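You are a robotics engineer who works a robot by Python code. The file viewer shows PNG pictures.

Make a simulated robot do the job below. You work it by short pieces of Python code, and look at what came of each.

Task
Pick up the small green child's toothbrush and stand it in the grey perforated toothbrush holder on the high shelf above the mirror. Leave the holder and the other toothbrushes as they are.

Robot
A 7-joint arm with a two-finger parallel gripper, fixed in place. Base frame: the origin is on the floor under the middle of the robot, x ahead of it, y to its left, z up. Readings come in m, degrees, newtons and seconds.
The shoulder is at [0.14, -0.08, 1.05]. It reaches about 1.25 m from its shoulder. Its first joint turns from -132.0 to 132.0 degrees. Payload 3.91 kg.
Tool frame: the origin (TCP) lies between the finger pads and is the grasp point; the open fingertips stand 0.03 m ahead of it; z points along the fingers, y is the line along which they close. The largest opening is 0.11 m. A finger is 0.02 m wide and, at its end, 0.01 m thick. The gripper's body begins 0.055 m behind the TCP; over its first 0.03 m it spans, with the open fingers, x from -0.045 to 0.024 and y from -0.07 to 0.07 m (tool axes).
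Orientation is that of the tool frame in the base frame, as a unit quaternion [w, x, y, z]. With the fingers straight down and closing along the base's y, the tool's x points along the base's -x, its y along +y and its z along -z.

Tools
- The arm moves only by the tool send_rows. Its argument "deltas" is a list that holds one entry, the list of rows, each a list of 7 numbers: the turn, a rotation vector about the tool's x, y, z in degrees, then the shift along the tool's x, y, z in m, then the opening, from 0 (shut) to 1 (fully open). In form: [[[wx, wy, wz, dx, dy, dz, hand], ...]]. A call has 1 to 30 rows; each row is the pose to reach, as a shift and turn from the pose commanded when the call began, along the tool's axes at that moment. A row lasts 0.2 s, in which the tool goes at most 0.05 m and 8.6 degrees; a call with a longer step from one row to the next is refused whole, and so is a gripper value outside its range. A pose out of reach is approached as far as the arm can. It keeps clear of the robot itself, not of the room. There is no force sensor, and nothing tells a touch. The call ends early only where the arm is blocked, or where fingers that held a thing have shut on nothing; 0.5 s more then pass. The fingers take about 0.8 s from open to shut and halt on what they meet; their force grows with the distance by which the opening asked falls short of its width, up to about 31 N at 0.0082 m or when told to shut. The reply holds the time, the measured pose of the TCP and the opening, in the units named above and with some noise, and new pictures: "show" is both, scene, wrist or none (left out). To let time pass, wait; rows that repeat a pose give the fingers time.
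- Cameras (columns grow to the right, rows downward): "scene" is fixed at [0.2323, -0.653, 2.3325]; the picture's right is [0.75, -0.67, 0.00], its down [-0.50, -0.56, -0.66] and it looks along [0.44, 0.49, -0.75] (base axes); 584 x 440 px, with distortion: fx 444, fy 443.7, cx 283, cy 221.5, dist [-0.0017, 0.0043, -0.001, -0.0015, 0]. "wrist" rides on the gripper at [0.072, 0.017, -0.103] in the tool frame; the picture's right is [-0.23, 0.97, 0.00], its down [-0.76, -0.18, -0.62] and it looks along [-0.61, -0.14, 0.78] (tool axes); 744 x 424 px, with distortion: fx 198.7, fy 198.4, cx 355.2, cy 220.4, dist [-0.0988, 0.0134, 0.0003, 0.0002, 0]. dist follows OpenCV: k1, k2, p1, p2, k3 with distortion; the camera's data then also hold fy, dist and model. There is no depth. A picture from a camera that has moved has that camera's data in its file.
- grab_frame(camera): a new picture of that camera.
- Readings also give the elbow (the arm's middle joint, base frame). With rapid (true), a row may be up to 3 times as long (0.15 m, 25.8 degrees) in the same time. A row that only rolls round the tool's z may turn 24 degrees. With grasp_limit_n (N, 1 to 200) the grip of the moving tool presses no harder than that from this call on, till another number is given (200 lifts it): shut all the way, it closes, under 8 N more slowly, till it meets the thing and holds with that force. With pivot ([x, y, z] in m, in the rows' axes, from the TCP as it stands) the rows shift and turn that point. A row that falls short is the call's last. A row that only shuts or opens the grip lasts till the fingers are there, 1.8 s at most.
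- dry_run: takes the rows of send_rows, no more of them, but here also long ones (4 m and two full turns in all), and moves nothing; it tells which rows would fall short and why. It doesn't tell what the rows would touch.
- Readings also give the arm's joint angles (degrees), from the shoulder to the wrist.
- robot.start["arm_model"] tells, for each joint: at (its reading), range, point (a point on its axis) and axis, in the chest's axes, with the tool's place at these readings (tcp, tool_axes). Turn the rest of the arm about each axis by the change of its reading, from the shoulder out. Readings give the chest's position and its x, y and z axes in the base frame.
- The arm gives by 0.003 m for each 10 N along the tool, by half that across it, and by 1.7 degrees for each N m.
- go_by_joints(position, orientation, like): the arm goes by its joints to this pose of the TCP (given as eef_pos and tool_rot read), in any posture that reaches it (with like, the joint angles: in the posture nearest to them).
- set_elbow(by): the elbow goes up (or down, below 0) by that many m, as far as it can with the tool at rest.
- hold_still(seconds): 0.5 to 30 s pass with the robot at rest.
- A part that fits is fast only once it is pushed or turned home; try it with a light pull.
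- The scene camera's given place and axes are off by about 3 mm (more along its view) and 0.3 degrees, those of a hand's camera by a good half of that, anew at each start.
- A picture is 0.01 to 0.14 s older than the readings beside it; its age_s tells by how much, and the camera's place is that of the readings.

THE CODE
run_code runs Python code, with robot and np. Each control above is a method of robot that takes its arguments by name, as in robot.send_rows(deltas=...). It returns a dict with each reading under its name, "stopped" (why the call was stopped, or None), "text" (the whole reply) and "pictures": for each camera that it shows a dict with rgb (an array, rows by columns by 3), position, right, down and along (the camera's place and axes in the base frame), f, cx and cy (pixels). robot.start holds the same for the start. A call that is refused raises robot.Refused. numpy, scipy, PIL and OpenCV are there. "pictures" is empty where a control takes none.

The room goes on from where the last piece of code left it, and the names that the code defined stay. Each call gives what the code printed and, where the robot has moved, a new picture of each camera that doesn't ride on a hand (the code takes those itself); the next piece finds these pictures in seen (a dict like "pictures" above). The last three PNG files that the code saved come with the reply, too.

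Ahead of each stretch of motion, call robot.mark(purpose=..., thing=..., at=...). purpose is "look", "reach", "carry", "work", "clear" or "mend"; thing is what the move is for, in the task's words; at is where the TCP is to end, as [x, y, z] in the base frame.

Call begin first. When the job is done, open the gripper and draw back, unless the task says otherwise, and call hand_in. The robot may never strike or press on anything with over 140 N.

Request:
begin()

```text
The code runs in /workdir/runs/start0.
clock: 0.0
eef_pos: [0.6555, 0.0164, 1.361]
tool_rot: [0.001, 0.0, 1.0, 0.0]
finger_gap: 0.1099
joint angles: [-7.6, -2.3, 2.9, 100.3, 0.1, 82.0, 10.5]
elbow: [0.1625, -0.0749, 1.5915]
chest position: [0.1392, -0.001, 1.0497]
chest axes: [[1.0, 0.0, 0.0], [0.0, 1.0, 0.0], [0.0, 0.0, 1.0]]
at 0 s; pictures: scene
```

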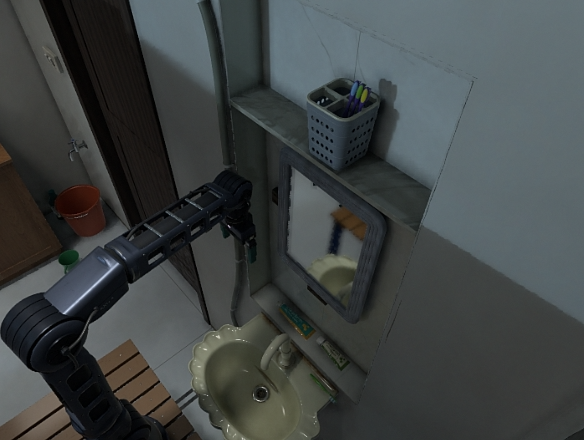

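```python
from PIL import Image
import cv2, json
print({k:(v if k not in('pictures',) else list(v.keys())) for k,v in robot.start.items()})
s=robot.grab_frame(camera='scene'); w=robot.grab_frame(camera='wrist')
print(s.keys())
ps=s['pictures']['scene']; pw=w['pictures']['wrist']
print({k:v for k,v in ps.items() if k!='rgb'}); print({k:v for k,v in pw.items() if k!='rgb'})
Image.fromarray(ps['rgb']).resize((1752,1320),Image.LANCZOS).save('s.png')
Image.fromarray(pw['rgb']).resize((1488,848),Image.LANCZOS).save('w.png')
```

```text
{'stopped': None, 'text': 'clock: 0.0\neef_pos: [0.6555, 0.0164, 1.361]\ntool_rot: [0.001, 0.0, 1.0, 0.0]\nfinger_gap: 0.1099\njoint angles: [-7.6, -2.3, 2.9, 100.3, 0.1, 82.0, 10.5]\nelbow: [0.1625, -0.0749, 1.5915]\nchest position: [0.1392, -0.001, 1.0497]\nchest axes: [[1.0, 0.0, 0.0], [0.0, 1.0, 0.0], [0.0, 0.0, 1.0]]', 'clock': 0.0, 'eef_pos': [0.6555, 0.0164, 1.361], 'tool_rot': [0.001, 0.0, 1.0, 0.0], 'finger_gap': 0.1099, 'joint angles': [-7.6, -2.3, 2.9, 100.3, 0.1, 82.0, 10.5], 'elbow': [0.1625, -0.0749, 1.5915], 'chest position': [0.1392, -0.001, 1.0497], 'chest axes': [[1.0, 0.0, 0.0], [0.0, 1.0, 0.0], [0.0, 0.0, 1.0]], 'pictures': ['scene', 'wrist'], 'arm_model': {'at': [-7.57, -2.26, 2.94, 100.26, 0.11, 82.0, 10.48], 'range': [[-129.0, 129.0], [-84.0, 118.0], [-147.0, 147.0], [2.0, 147.0], [-164.0, 164.0], [-115.0, 115.0], [-172.0, 172.0]], 'point': [[0.0, -0.08, -0.1698], [0.0, -0.08, 0.0002], [-0.0064, -0.0808, 0.1623], [0.0225, -0.0746, 0.5423], [0.1842, -0.0446, 0.5642], [0.5147, 0.0165, 0.517], [0.5147, 0.0165, 0.447]], 'axis': [[0.0, 0.0, -1.0], [-0.1317, 0.9913, 0.0], [-0.0392, -0.0052, 0.9992], [-0.1822, 0.9833, -0.0021], [0.9737, 0.1802, -0.1392], [-0.182, 0.9833, -0.0001], [0.0, -0.0001, -1.0]], 'slides': [False, False,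 False, False, False, False, False], 'tcp': [0.5147, 0.0165, 0.312], 'tool_axes': [[-1.0, -0.0001, 0.0], [-0.0001, 1.0, -0.0001], [0.0, -0.0001, -1.0]]}}
dict_keys(['stopped', 'text', 'taken', 'pictures'])
{'position': array([ 0.2323, -0.653 ,  2.3325]), 'right': array([ 0.7459, -0.6661,  0.    ]), 'down': array([-0.5005, -0.5605, -0.6599]), 'along': array([ 0.4395,  0.4922, -0.7514]), 'f': 444.0, 'cx': 283.0, 'cy': 221.5, 'fy': 443.7, 'dist': array([-0.0017,  0.0043, -0.001 , -0.0015,  0.    ]), 'model': 'radial', 'age_s': 0.111}
{'position': array([0.5825, 0.0346, 1.4645]), 'right': array([ 0.2258,  0.9742, -0.0014]), 'down': array([ 0.762 , -0.1757,  0.6234]), 'along': array([ 0.6071, -0.1419, -0.7819]), 'f': 198.7, 'cx': 355.2, 'cy': 220.4, 'fy': 198.4, 'dist': array([-0.0988,  0.0134,  0.0003,  0.0002,  0.    ]), 'model': 'radial', 'age_s': 0.04}
at 0 s; pictures: s.png, w.png
```

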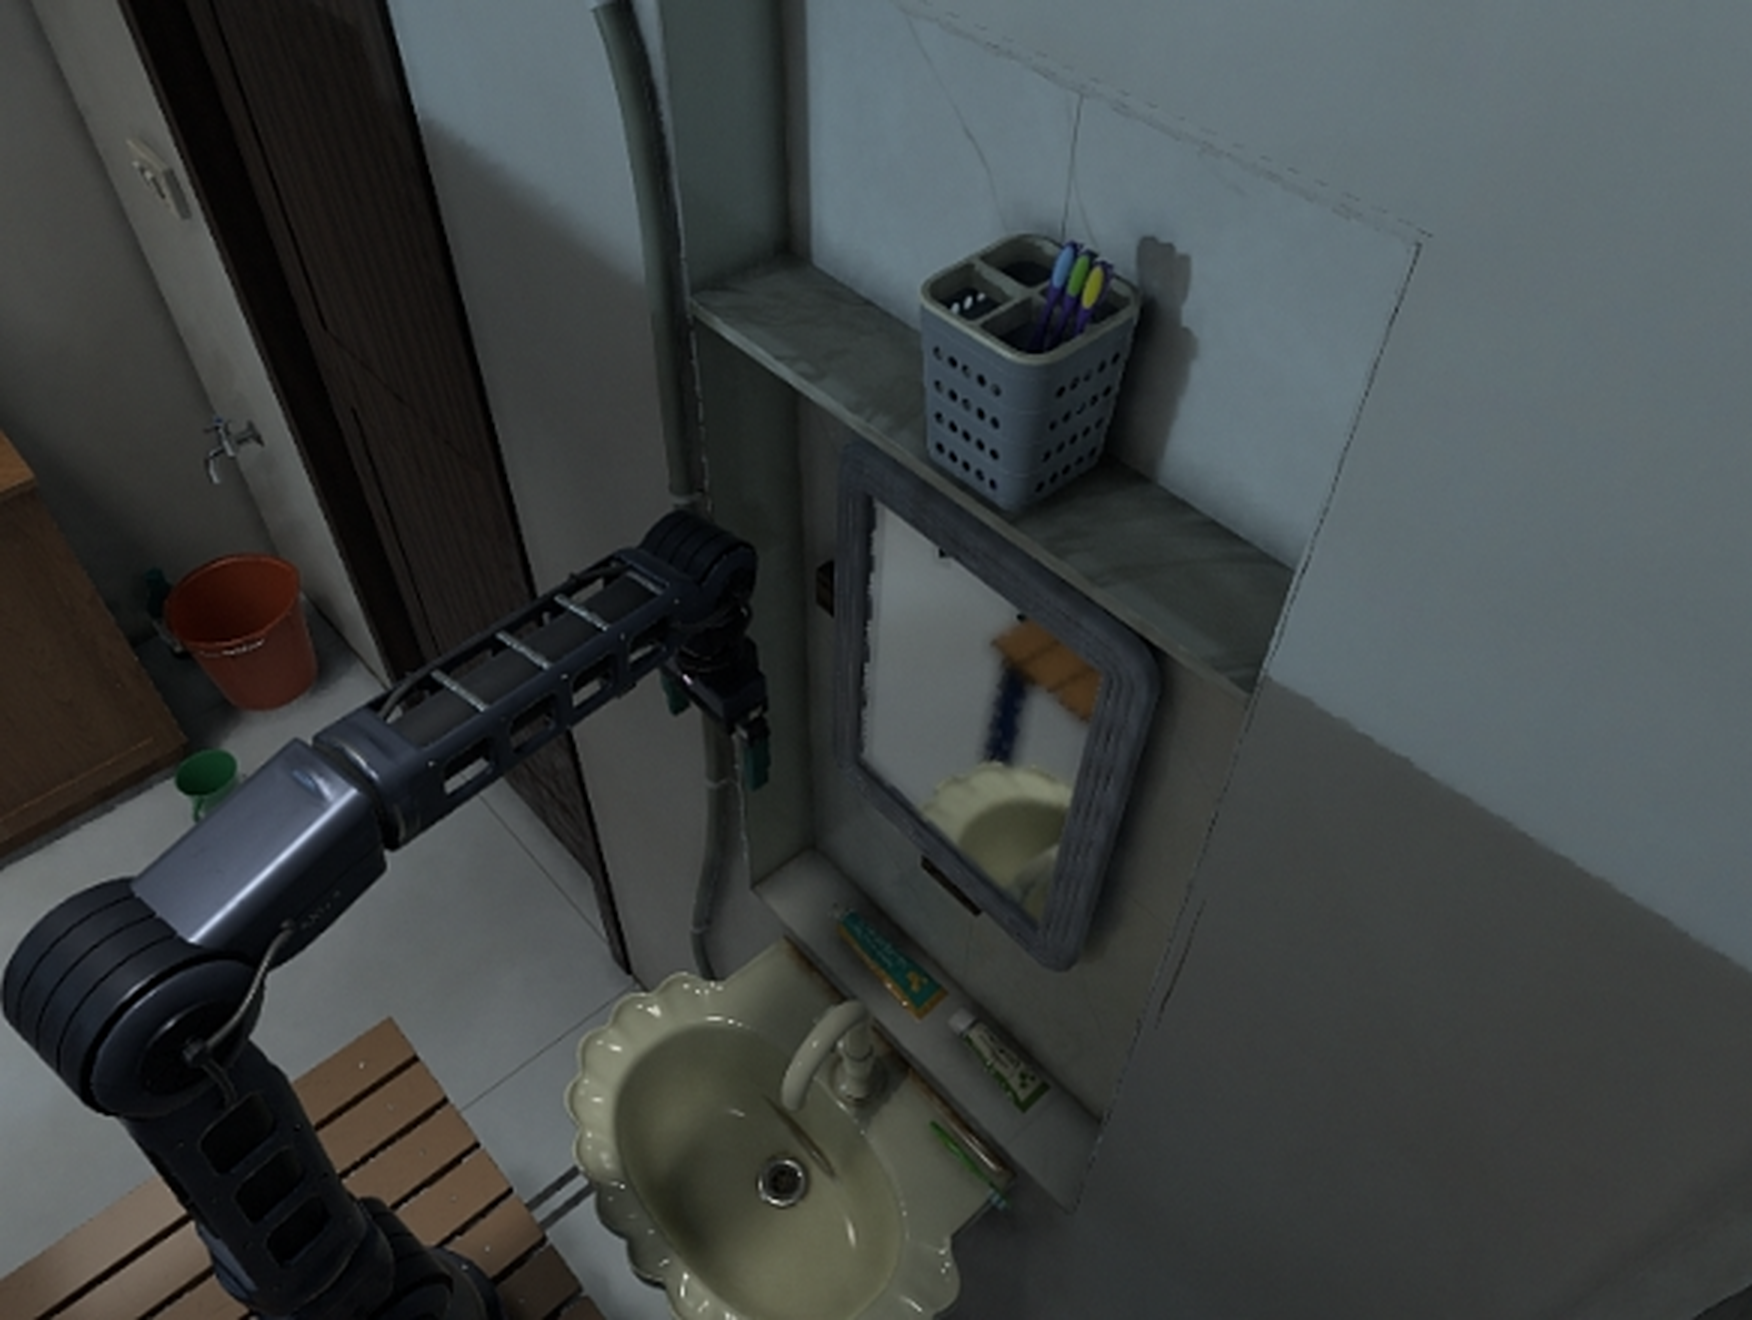

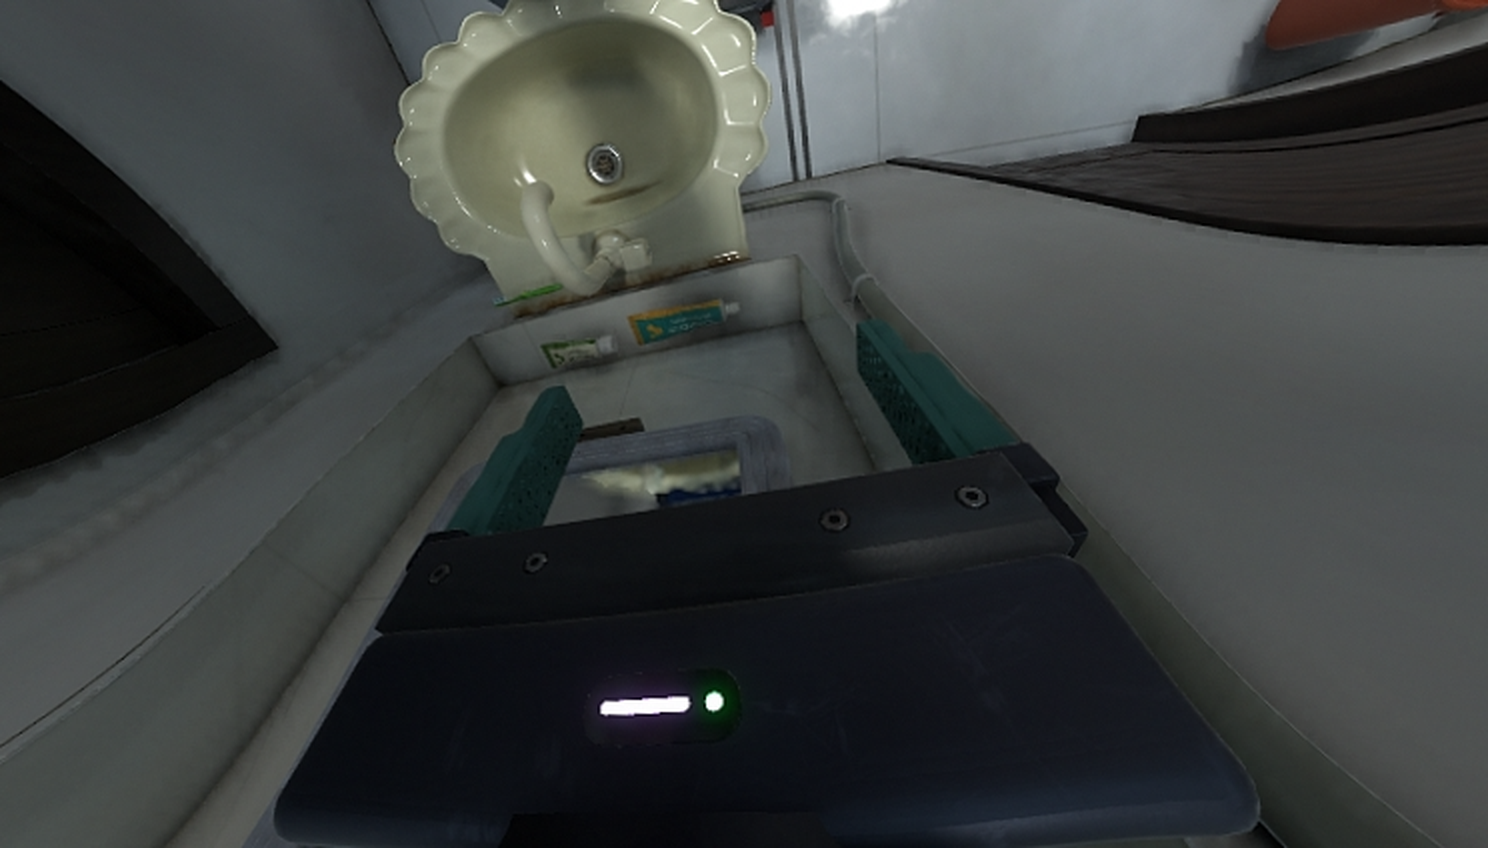

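```python
from scipy.spatial.transform import Rotation as Rot
def avg(cam,n=8):
    fr=[robot.grab_frame(camera=cam)['pictures'][cam] for _ in range(n)]
    p=dict(fr[-1]); p['rgb']=np.mean([f['rgb'].astype(float) for f in fr],0)
    for k in ('position','right','down','along'): p[k]=np.mean([f[k] for f in fr],0)
    return p
def KR(p):
    K=np.array([[p['f'],0,p['cx']],[0,p.get('fy',p['f']),p['cy']],[0,0,1]]); R=np.array([p['right'],p['down'],p['along']])
    U,_,V=np.linalg.svd(R); return K,U@V
def ray(p,uv):
    K,R=KR(p)
    x=cv2.undistortPointsIter(np.array([[uv]],float),K,np.array(p['dist'],float),None,None,(3,100,1e-9))[0,0]
    d=R.T@np.array([x[0],x[1],1]); return np.array(p['position']),d/np.linalg.norm(d)
def proj(p,X):
    K,R=KR(p); X=np.atleast_2d(np.array(X,float)); Xc=(X-p['position'])@R.T
    return cv2.projectPoints(Xc,np.zeros(3),np.zeros(3),K,np.array(p['dist'],float))[0][:,0]
def tri(*obs):
    A=np.zeros((3,3));b=np.zeros(3);rs=[ray(p,uv) for p,uv in obs]
    for o,d in rs:
        M=np.eye(3)-np.outer(d,d);A+=M;b+=M@o
    X=np.linalg.solve(A,b); return X.round(4),[round(float(np.linalg.norm(np.cross(X-o,d))),4) for o,d in rs]
def hit(p,uv,ax,val):
    o,d=ray(p,uv); return (o+d*(val-o[ax])/d[ax]).round(4)
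def crop(p,box,sc,name,gain=1.0,gamma=1.0,pts=None,step=10):
    x0,y0,x1,y1=box
    im=np.clip(255*(np.clip(p['rgb'].astype(float)*gain/255,0,1))**gamma,0,255).astype(np.uint8)[y0:y1,x0:x1]
    im=cv2.resize(im,None,fx=sc,fy=sc,interpolation=cv2.INTER_CUBIC).copy()
    for x in range((x0//step+1)*step,x1,step):
        X=int((x-x0+.5)*sc); cv2.line(im,(X,0),(X,8),(255,255,0),1); cv2.putText(im,str(x),(X-12,20),0,.4,(255,255,0),1)
        for y in range((y0//step+1)*step,y1,step): cv2.circle(im,(X,int((y-y0+.5)*sc)),1,(255,255,0),-1)
    for y in range((y0//step+1)*step,y1,step):
        Y=int((y-y0+.5)*sc); cv2.line(im,(0,Y),(8,Y),(255,255,0),1); cv2.putText(im,str(y),(10,Y+4),0,.4,(255,255,0),1)
    if pts is not None:
        for u,v in pts: cv2.circle(im,(int((u-x0+.5)*sc),int((v-y0+.5)*sc)),2,(255,0,0),-1)
    Image.fromarray(im).save(name)
S0=avg('scene'); W0=avg('wrist')
crop(S0,(270,320,370,420),10,'a.png',gain=1.8)
crop(S0,(295,65,400,180),10,'b.png',gain=1.6)
crop(W0,(225,105,345,195),10,'c.png',gain=1.5)
```

```text
at 0 s; pictures: a.png, b.png, c.png
```

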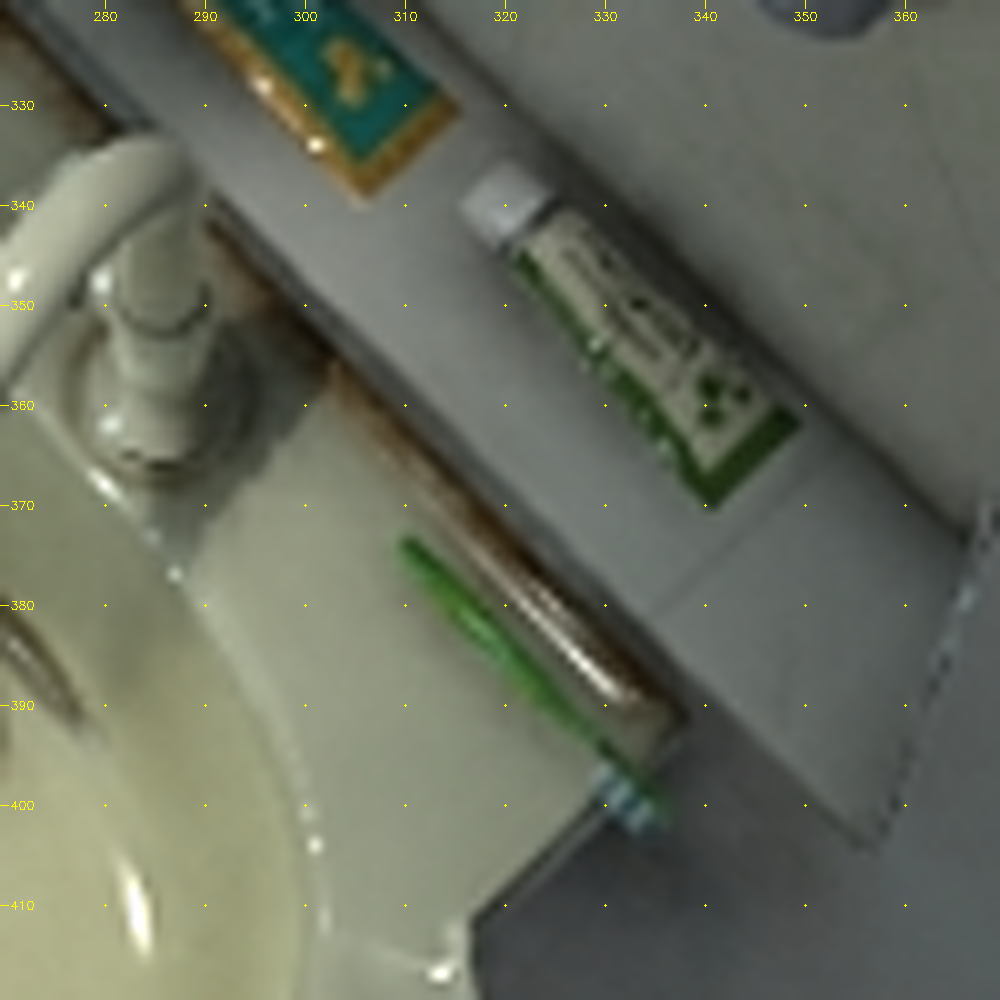

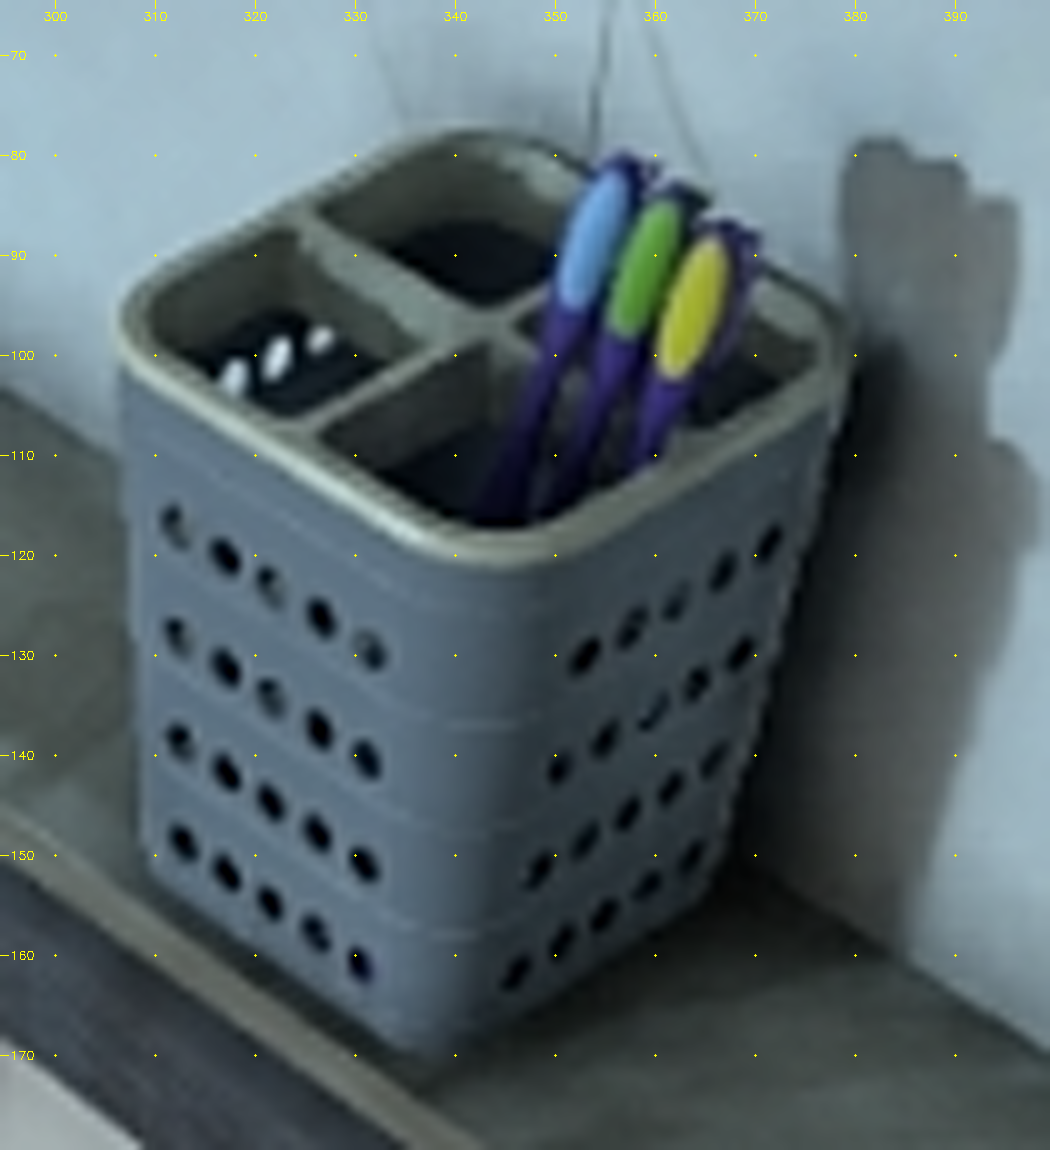

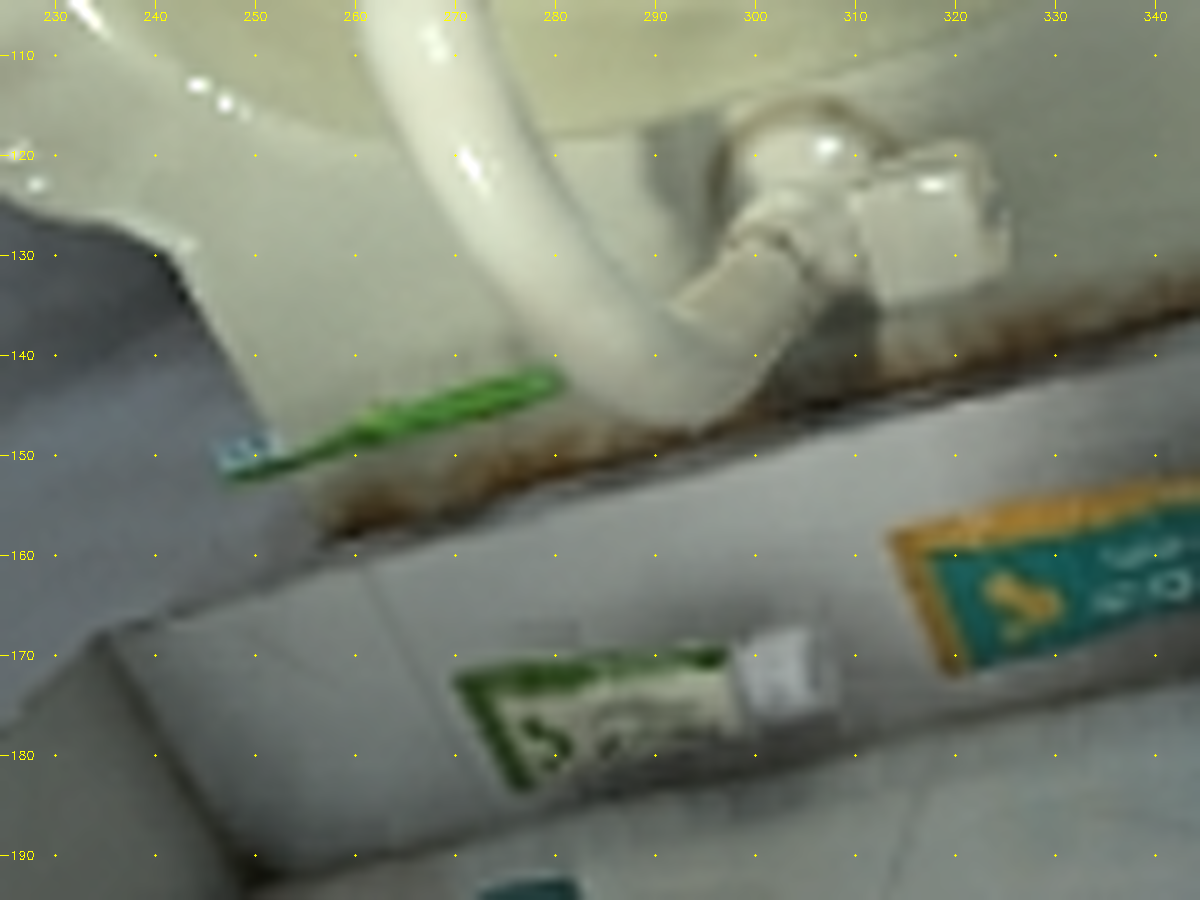

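```python
pairs={'tail':((309.8,373.3),(280.7,142.2)),'head':((336.3,401.5),(246.3,152.4)),'sink corner':((338,391),(257,158.7)),
'ledge front right':((356.5,404.5),(234.5,168)),'ledge back right':((366.5,374),(249.5,193)),'tube g1':((340.7,370.3),(270,172.3)),'tube g2':((349.5,361.7),(276,183.7)),
'tube o1':((306,339.7),(313.5,158)),'tube o2':((315.7,330.3),(319.3,172.3)),'drain':((261,393.3),(302,81.5)),
'ledge front left':((250.5,296),(398.5,127.5)),'ledge back left':((271.5,282.5),(401.5,160)),'sink notch':((316.5,411.7),(242,130.5)),'spout':((264,368),(268,95))}
for k,(a,b) in pairs.items(): print(k,tri((S0,a),(W0,b)))
crop(S0,(200,0,500,260),4,'a.png',gain=1.8,step=20)
crop(S0,(170,240,420,440),5,'b.png',gain=1.8,step=20)
crop(W0,(180,0,480,280),4,'c.png',gain=1.5,step=20)
```

```text
tail (array([ 0.7175, -0.2484,  0.8111]), [0.0023, 0.0023])
head (array([ 0.7166, -0.3785,  0.8135]), [0.0013, 0.0013])
sink corner (array([ 0.7485, -0.3567,  0.8072]), [0.0014, 0.0014])
ledge front right (array([ 0.7504, -0.4342,  0.8384]), [0.002, 0.002])
ledge back right (array([ 0.8321, -0.397 ,  0.8887]), [0.0017, 0.0017])
tube g1 (array([ 0.7976, -0.3191,  0.8361]), [0.0014, 0.0014])
tube g2 (array([ 0.8434, -0.3184,  0.8363]), [0.0013, 0.0013])
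tube o1 (array([ 0.788 , -0.1547,  0.8326]), [0.0019, 0.0019])
tube o2 (array([ 0.8402, -0.1522,  0.8342]), [0.0017, 0.0017])
drain (array([ 0.5709, -0.1477,  0.683 ]), [0.0034, 0.0034])
ledge front left (array([0.7571, 0.1297, 0.8224]), [0.002, 0.002])
ledge back left (array([0.8698, 0.1312, 0.8051]), [0.0002, 0.0002])
sink notch (array([ 0.6466, -0.357 ,  0.8085]), [0.0002, 0.0002])
spout (array([ 0.5783, -0.1728,  0.9451]), [0.0008, 0.0008])
at 0 s; pictures: a.png, b.png, c.png
```

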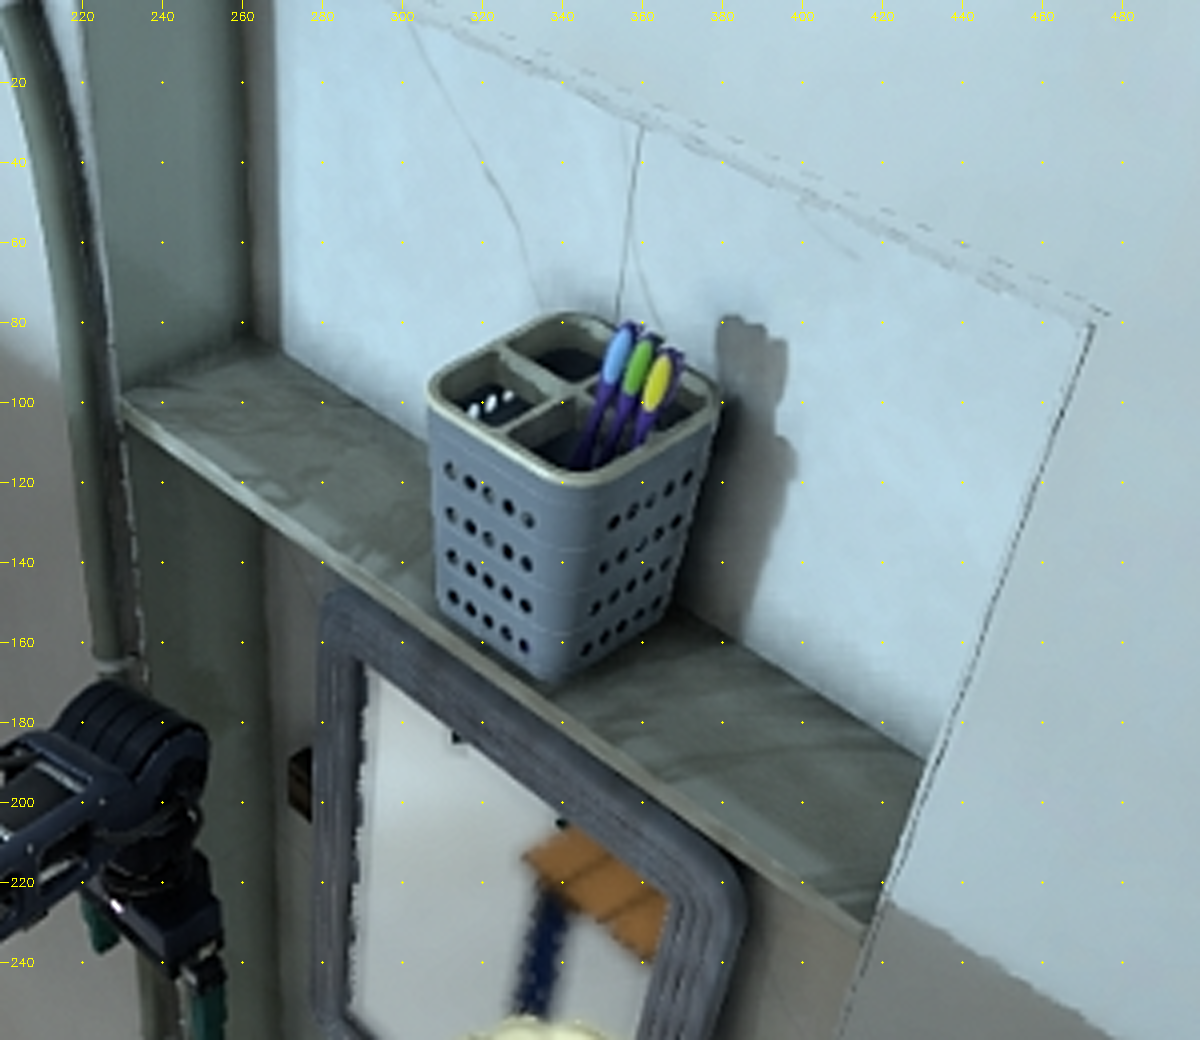

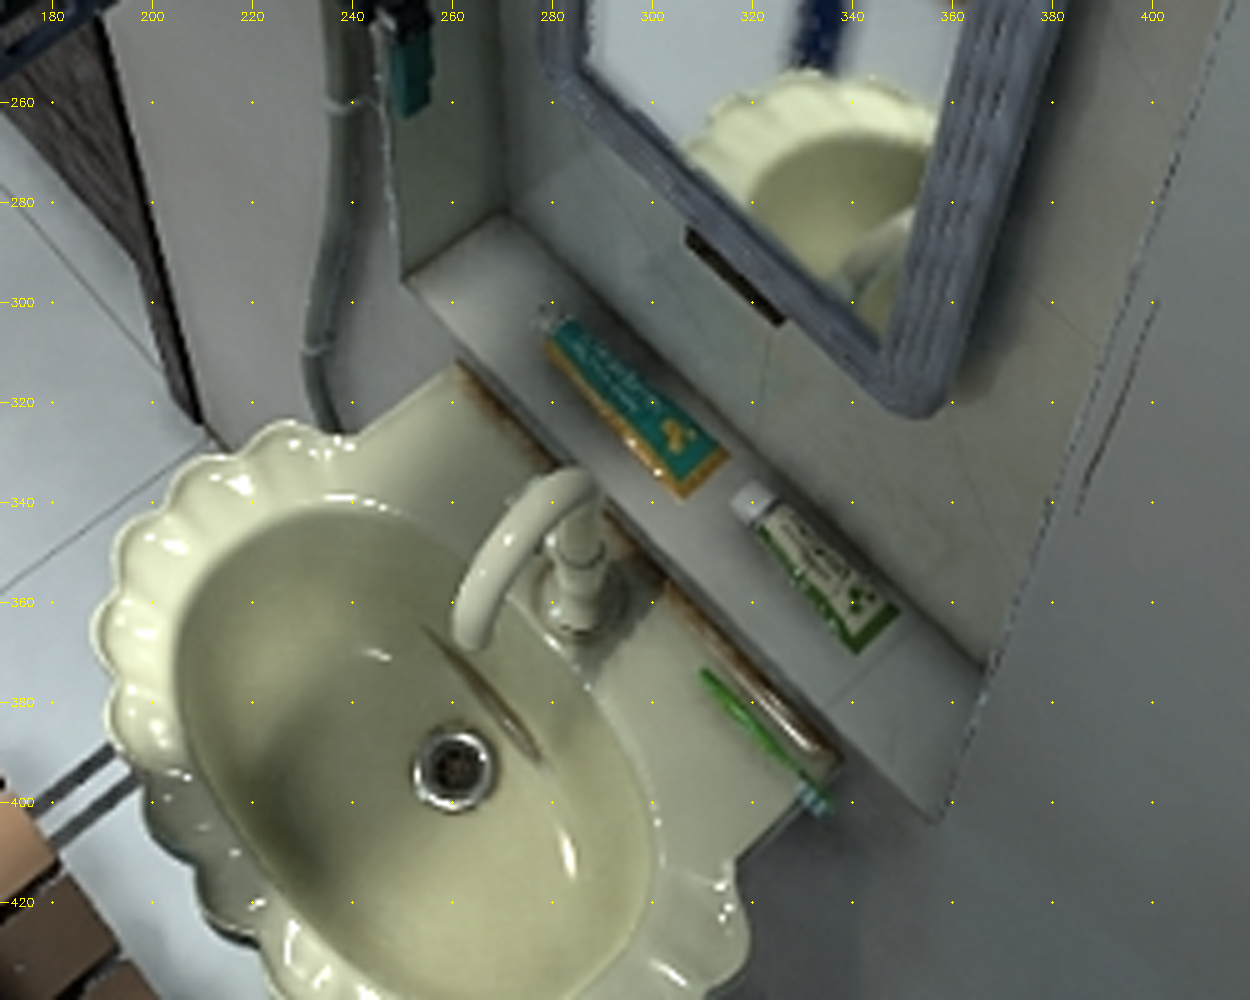

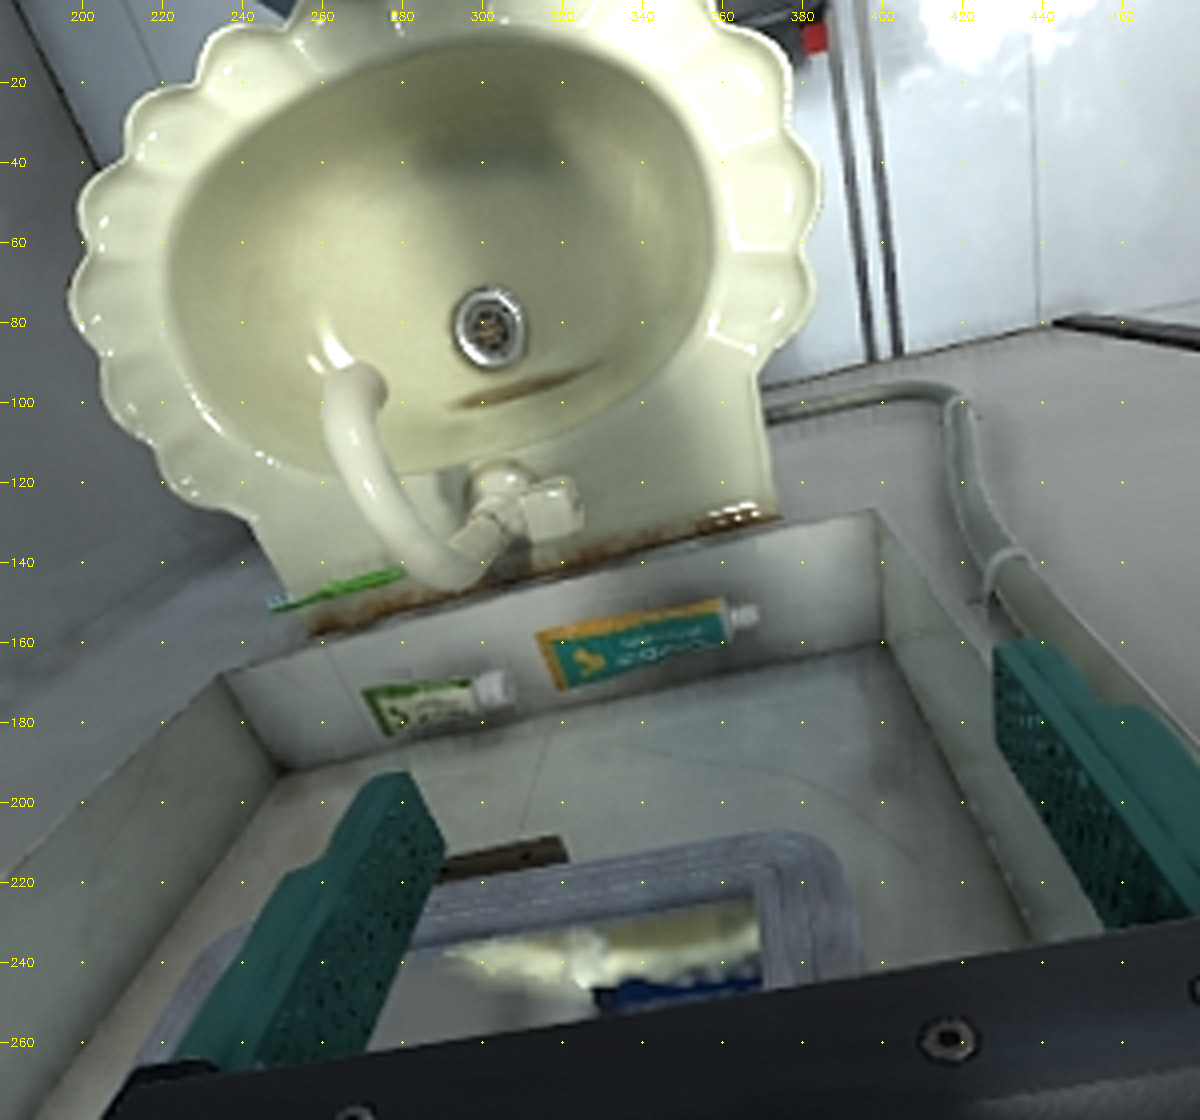

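```python
for k,uv in {'shelf FL':(230,98),'shelf FR':(416,231.5),'niche TR':(473,81),'niche top2':(305,2),'ledge FR':(356.5,404.5),'ledge FL':(250.5,296),'shelf mid':(320,162.5)}.items():
    print(k,hit(S0,uv,0,0.752),hit(S0,uv,1,-0.434 if uv[0]>350 else 0.13))
zs=hit(S0,(416,231.5),0,0.752)[2]
for k,uv in {'shelf BL':(262,83),'shelf back':(400,171),'shelf back2':(430,190),'holder near bot':(337,170.5),'holder left bot':(309,151),'holder right bot':(366,153)}.items(): print(k,hit(S0,uv,2,zs))
for z in (zs+.1,zs+.11,zs+.12,zs+.13,zs+.14):
    print(round(z,3),[hit(S0,uv,2,z)[:2].tolist() for uv in [(343,97),(344,120),(306,97),(342,77.5),(379.5,98)]])
# mirror & tap
print('mirror BL inner',tri((S0,(287,252.5)),(W0,(369,225))))
print('bracket L',tri((S0,(307.5,287)),(W0,(320,210))))
print('tap top',tri((S0,(280,337)),(W0,(283,138))), 'tap base',tri((S0,(285.5,360)),(W0,(305,122))))
```

```text
shelf FL [0.752  0.1188 1.7299] [0.7596 0.13   1.7211]
shelf FR [ 0.752  -0.4301  1.7216] [ 0.7428 -0.434   1.7324]
niche TR [ 0.752  -0.4355  2.0253] [ 0.7556 -0.434   2.0232]
niche top2 [ 0.752  -0.1248  2.0272] [1.0027 0.13   1.8799]
ledge FR [ 0.752  -0.4344  0.8399] [ 0.7531 -0.434   0.8368]
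ledge FL [0.752  0.1187 0.8432] [0.7596 0.13   0.8214]
shelf mid [ 0.752  -0.1855  1.7255] [1.1027 0.13   1.3159]
shelf BL [0.8598 0.1289 1.7216]
shelf back [ 0.8585 -0.3095  1.7216]
shelf back2 [ 0.8586 -0.3833  1.7216]
holder near bot [ 0.7638 -0.223   1.7216]
holder left bot [ 0.764  -0.1407  1.7216]
holder right bot [ 0.8496 -0.2259  1.7216]
1.822 [[0.8465, -0.1484], [0.7909, -0.2031], [0.7903, -0.0984], [0.8989, -0.0964], [0.8992, -0.2002]]
1.832 [[0.8345, -0.1583], [0.78, -0.2119], [0.7794, -0.1093], [0.8858, -0.1073], [0.8861, -0.209]]
1.842 [[0.8224, -0.1682], [0.769, -0.2207], [0.7685, -0.1201], [0.8728, -0.1182], [0.873, -0.2179]]
1.852 [[0.8104, -0.1781], [0.7581, -0.2295], [0.7575, -0.131], [0.8598, -0.1291], [0.86, -0.2268]]
1.862 [[0.7984, -0.1879], [0.7472, -0.2383], [0.7466, -0.1418], [0.8467, -0.14], [0.8469, -0.2356]]
mirror BL inner (array([0.8364, 0.0037, 1.1606]), [0.0003, 0.0003])
bracket L (array([ 0.8277, -0.107 ,  1.0875]), [0.0011, 0.0011])
tap top (array([ 0.667 , -0.1517,  1.0123]), [0.0001, 0.0001]) tap base (array([ 0.6843, -0.1515,  0.803 ]), [0.0071, 0.0071])
at 0 s; pictures: none, as the robot has not moved
```

```python
from scipy.optimize import least_squares
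AM=robot.start['arm_model']; CH=np.array([0.14,0,1.05])
def fk(q,full=False):
    R=np.eye(3);t=np.zeros(3);pts=[]
    for i in range(7):
        a=np.array(AM['axis'][i]);a/=np.linalg.norm(a);p=np.array(AM['point'][i])
        pts.append(R@p+t+CH)
        Ri=Rot.from_rotvec(a*np.radians(q[i]-AM['at'][i])).as_matrix()
        t=t+R@(p-Ri@p);R=R@Ri
    P=R@np.array(AM['tcp'])+t+CH; Rt=R@np.array(AM['tool_axes']).T
    return (P,Rt,pts) if full else (P,Rt)
lo,hi=np.array(AM['range']).T
def ik(P,R,q0,w=1e-4):
    def f(q):
        p,r=fk(q); return np.r_[(p-P)*10,Rot.from_matrix(r@R.T).as_rotvec()*2,w*(q-q0)]
    s=least_squares(f,np.clip(q0,lo+.1,hi-.1),bounds=(lo,hi)); return s.x.round(1),np.linalg.norm(s.fun[:6]).round(4)
def Rg(a):
    a=np.radians(a); x=np.array([0,-np.cos(a),-np.sin(a)]);z=np.array([0,np.sin(a),-np.cos(a)]); return np.c_[x,np.cross(z,x),z]
def Rp(pitch,yaw):
    a=np.radians(pitch); z=np.array([np.cos(a),0,-np.sin(a)]);x=np.array([np.sin(a),0,np.cos(a)])
    return Rot.from_euler('z',yaw,degrees=True).as_matrix()@np.c_[x,np.cross(z,x),z]
q0=np.array(robot.start['joint angles'])
for a in (0,15):
    print('grasp',a,ik(np.array([.715,-.36,.835]),Rg(a),q0))
for yaw in (-20,-10,0,10,20,30):
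  for pitch,P in ((0,[.735,-.155,1.98]),(15,[.76,-.155,1.87])):
    print(yaw,pitch,ik(np.array(P),Rp(pitch,yaw),np.array([10,10,0,30,0,50,-160.])))
# holder fit
top=[(306.2,97),(308,93),(315,88.5),(325,83.5),(335,78.6),(341,77.3),(348,78.5),(353,81.3),(374,92),(379.6,97.5),(378,103),(370,109.5),(360,116),(352,120),(344,121.2),(337,119.8),(330,116),(320,110),(310,103.7)]
bot=[(309.3,151),(313,155),(322,161.3),(331,167.5),(337,170.3),(343,168.5),(352,162.7),(361,157),(366,153)]
def sd(P,c,yaw,hx,hy,r):
    d=(P-c)@np.array([[np.cos(yaw),-np.sin(yaw)],[np.sin(yaw),np.cos(yaw)]]); q=np.abs(d)-[hx-r,hy-r]
    return np.linalg.norm(np.maximum(q,0))+min(max(q),0)-r
def hit_(p,uv,z):
    o,d=ray(p,uv); return (o+d*(z-o[2])/d[2])[:2]
def f(v):
    cx,cy,yaw,zt,hx,hy,r,db=v
    return [sd(hit_(S0,u,zt),[cx,cy],yaw,hx,hy,r) for u in top]+[sd(hit_(S0,u,1.724),[cx,cy],yaw,hx-db,hy-db,r-db*.3) for u in bot]
s=least_squares(f,[.807,-.183,0,1.855,.055,.055,.02,.005]);print(s.x.round(4),np.abs(s.fun).max())
zt=s.x[3]
for k,uv in {'cross':(343,97),'FLcomp centre corner':(338.5,98),'FLcomp front div':(323.5,106.5),'FLcomp left div':(324,87),'FLcomp outer':(309.5,96.5)}.items(): print(k,hit(S0,uv,2,zt+.001))
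print('div bottom',hit(S0,(343.5,107),0,hit(S0,(343.5,98.5),2,zt)[0]))
```

```text
grasp 0 (array([ 46.4,  39.8,  25.5, 114.3, -30.8,  32.5, -89.6]), np.float64(0.0001))
grasp 15 (array([  58.9,   45.7,   37.4,  110.8,  -20.2,   39.6, -102.4]), np.float64(0.0001))
-20 0 (array([   0.9,    5.3,    0.2,   37.7,  -25.6,   49.9, -162.8]), np.float64(0.0))
-20 15 (array([   4.3,    1.6,    3.6,   51.7,  -23. ,   54.7, -161.2]), np.float64(0.0))
-10 0 (array([  37. ,    5.3,   39.3,   39. ,  -16.6,   47.4, -172. ]), np.float64(0.0003))
-10 15 (array([  74.8,    2.6,   74.6,   52.7,  -12.8,   52.1, -172. ]), np.float64(0.0007))
0 0 (array([  64.8,   15. ,   92.5,   38.6,  -35.9,   50.3, -172. ]), np.float64(0.0002))
0 15 (array([  81.4,   13.9,  100.7,   52.5,  -27.6,   54.4, -172. ]), np.float64(0.0001))
10 0 (array([  55.1,   28.3,  122.1,   36.6,  -66.9,   60. , -172. ]), np.float64(0.0004))
10 15 (array([  71.4,   26.1,  114.7,   51.1,  -45.4,   60.7, -172. ]), np.float64(0.0001))
20 0 (array([  45.2,   37.8,  144.9,   38.8,  -89.9,   67.6, -172. ]), np.float64(0.1235))
20 15 (array([  52.5,   41.3,  138.6,   48.5,  -77.4,   76.4, -172. ]), np.float64(0.0006))
30 0 (array([  46.5,   40.2,  147. ,   41.1,  -83.3,   65.4, -172. ]), np.float64(0.2909))
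30 15 (array([  48. ,   46.2,  147. ,   49.9,  -81.8,   79. , -172. ]), np.float64(0.1802))
[ 0.8081 -0.1804  0.017   1.8512  0.0593  0.0584  0.0255  0.0093] 0.002907850698274296
cross [ 0.8097 -0.1787  1.8522]
FLcomp centre corner [ 0.8008 -0.1753  1.8522]
FLcomp front div [ 0.7596 -0.1759  1.8522]
FLcomp left div [ 0.8072 -0.1301  1.8522]
FLcomp outer [ 0.763  -0.1349  1.8522]
div bottom [ 0.8079 -0.1842  1.8335]
at 0 s; pictures: none, as the robot has not moved
```

```python
from scipy.spatial.transform import Slerp
from math import comb
cmdP=np.array([0.655,0.0165,1.3615]); cmdR=np.diag([-1.,1,-1])
def Rq(q): return Rot.from_quat([q[1],q[2],q[3],q[0]]).as_matrix()
def rows_of(poses):
    return [[*np.degrees(Rot.from_matrix(cmdR.T@R).as_rotvec()).tolist(),*(cmdR.T@(np.array(P)-cmdP)).tolist(),float(g)] for P,R,g in poses]
def steps(poses):
    Ps=[cmdP]+[p[0] for p in poses];Rs=[cmdR]+[p[1] for p in poses]
    return max(np.linalg.norm(np.array(Ps[i+1])-Ps[i]) for i in range(len(poses))),max(np.degrees(Rot.from_matrix(Rs[i].T@Rs[i+1]).magnitude()) for i in range(len(poses)))
def go(poses,**kw):
    global cmdP,cmdR,last
    last=robot.send_rows(deltas=[rows_of(poses)],**kw); print(last['text'])
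    if last['stopped']: cmdP=np.array(last['eef_pos']);cmdR=Rq(last['tool_rot'])
    else: cmdP=np.array(poses[-1][0],float);cmdR=poses[-1][1]
    return last
def bez(C,s):
    n=len(C)-1; return sum(comb(n,i)*s**i*(1-s)**(n-i)*np.array(C[i],float) for i in range(n+1))
def sm(t): t=np.clip(t,0,1); return t*t*(3-2*t)
def path(C,R1,g0,g1,n,rend=1.0):
    C=[cmdP]+list(C); ss=np.linspace(0,1,400);pts=np.array([bez(C,s) for s in ss]);L=np.r_[0,np.cumsum(np.linalg.norm(np.diff(pts,axis=0),axis=1))]
    sl=Slerp([0,1],Rot.from_matrix([cmdR,R1]));out=[]
    for i in range(1,n+1):
        t=i/n;s=np.interp(sm(t)*L[-1],L,ss) if L[-1]>0 else 1;u=sm(t/rend)
        out.append((bez(C,s),sl(u).as_matrix(),g0+(g1-g0)*u))
    return out
P1=np.array([0.70,-0.35,0.925])
pp=path([[0.65,-0.2,1.30],[0.68,-0.34,1.15],P1],Rg(0),1,0.33,20,rend=.85)
print(steps(pp)); print(robot.dry_run(deltas=[rows_of(pp)])['text'])
print(np.array([p[0] for p in pp]).round(3))
crop(S0,(190,160,280,275),9,'a.png',gain=2.5,gamma=.7)
```

```text
(np.float64(0.04598767025989826), np.float64(7.932017097496435))
every row is in reach
[[ 0.655  0.012  1.36 ]
 [ 0.655 -0.     1.357]
 [ 0.654 -0.019  1.35 ]
 [ 0.654 -0.044  1.341]
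 [ 0.655 -0.074  1.329]
 [ 0.656 -0.107  1.313]
 [ 0.658 -0.142  1.292]
 [ 0.66  -0.177  1.268]
 [ 0.664 -0.211  1.239]
 [ 0.668 -0.243  1.206]
 [ 0.673 -0.271  1.169]
 [ 0.677 -0.295  1.131]
 [ 0.682 -0.314  1.093]
 [ 0.687 -0.328  1.055]
 [ 0.691 -0.337  1.02 ]
 [ 0.694 -0.343  0.988]
 [ 0.697 -0.347  0.962]
 [ 0.698 -0.349  0.942]
 [ 0.7   -0.35   0.929]
 [ 0.7   -0.35   0.925]]
at 0 s; pictures: scene, a.png
```

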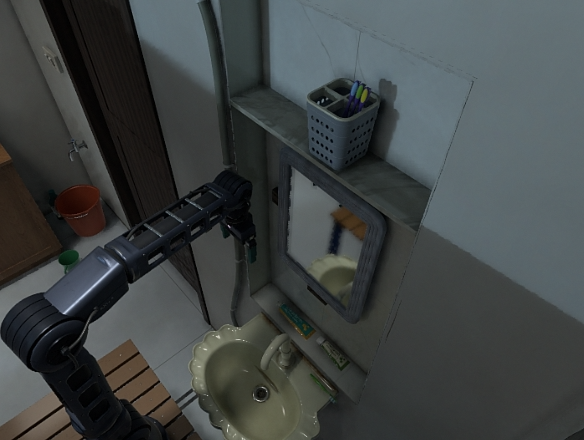

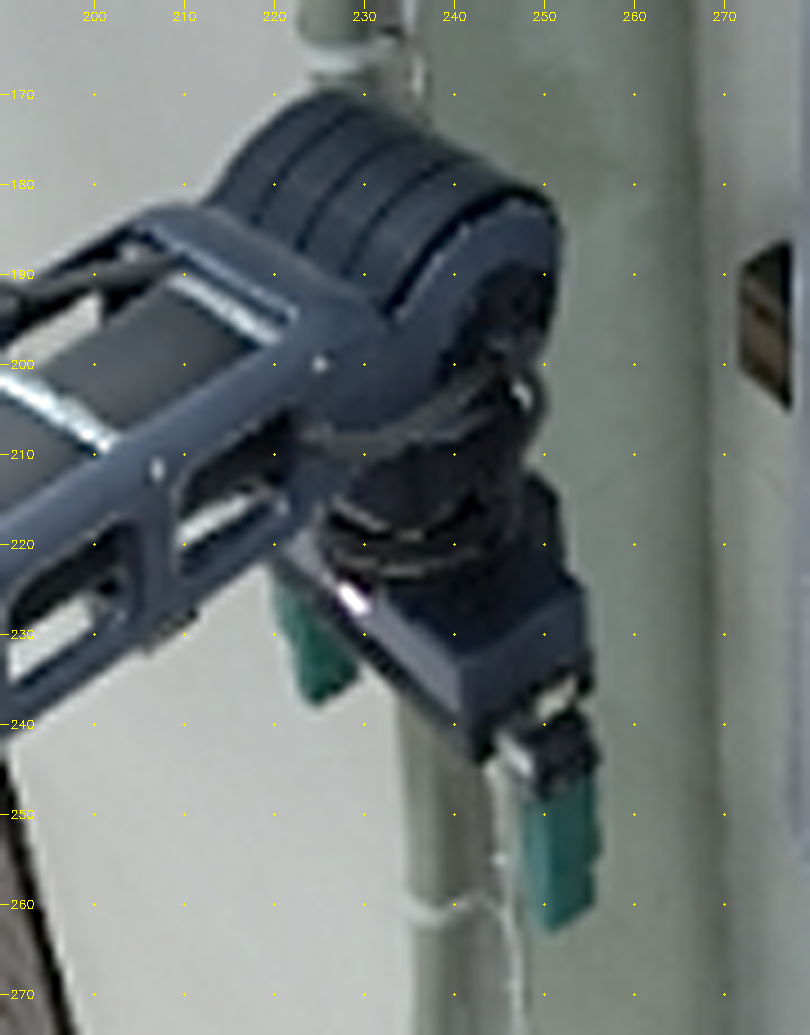

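```python
robot.mark(purpose='reach',thing="small green child's toothbrush",at=P1.tolist())
go(pp)
S1=avg('scene',6);W1=avg('wrist',6)
crop(W1,(0,0,744,424),2,'a.png',gain=1.3,step=50)
print(proj(W1,[[.7175,-.2484,.811],[.7166,-.3785,.8135]]))
crop(S1,(270,280,410,440),7,'b.png',gain=2,step=20)
```

```text
clock: 4.6
eef_pos: [0.6998, -0.3499, 0.9255]
tool_rot: [0.002, 0.708, -0.706, -0.001]
finger_gap: 0.036
joint angles: [18.3, 28.1, -8.9, 116.0, 6.8, 36.5, -121.8]
elbow: [0.4173, -0.1791, 1.507]
joints allow a turn about the tool's z of: [340.0, -110.0]
chest position: [0.1393, -0.0011, 1.0497]
chest axes: [[1.0, 0.0, -0.0001], [0.0, 1.0, 0.0001], [0.0001, -0.0001, 1.0]]
[[360.0350487  222.26598937]
 [333.84885255 127.10454339]]
at 5 s; pictures: scene, a.png, b.png
```

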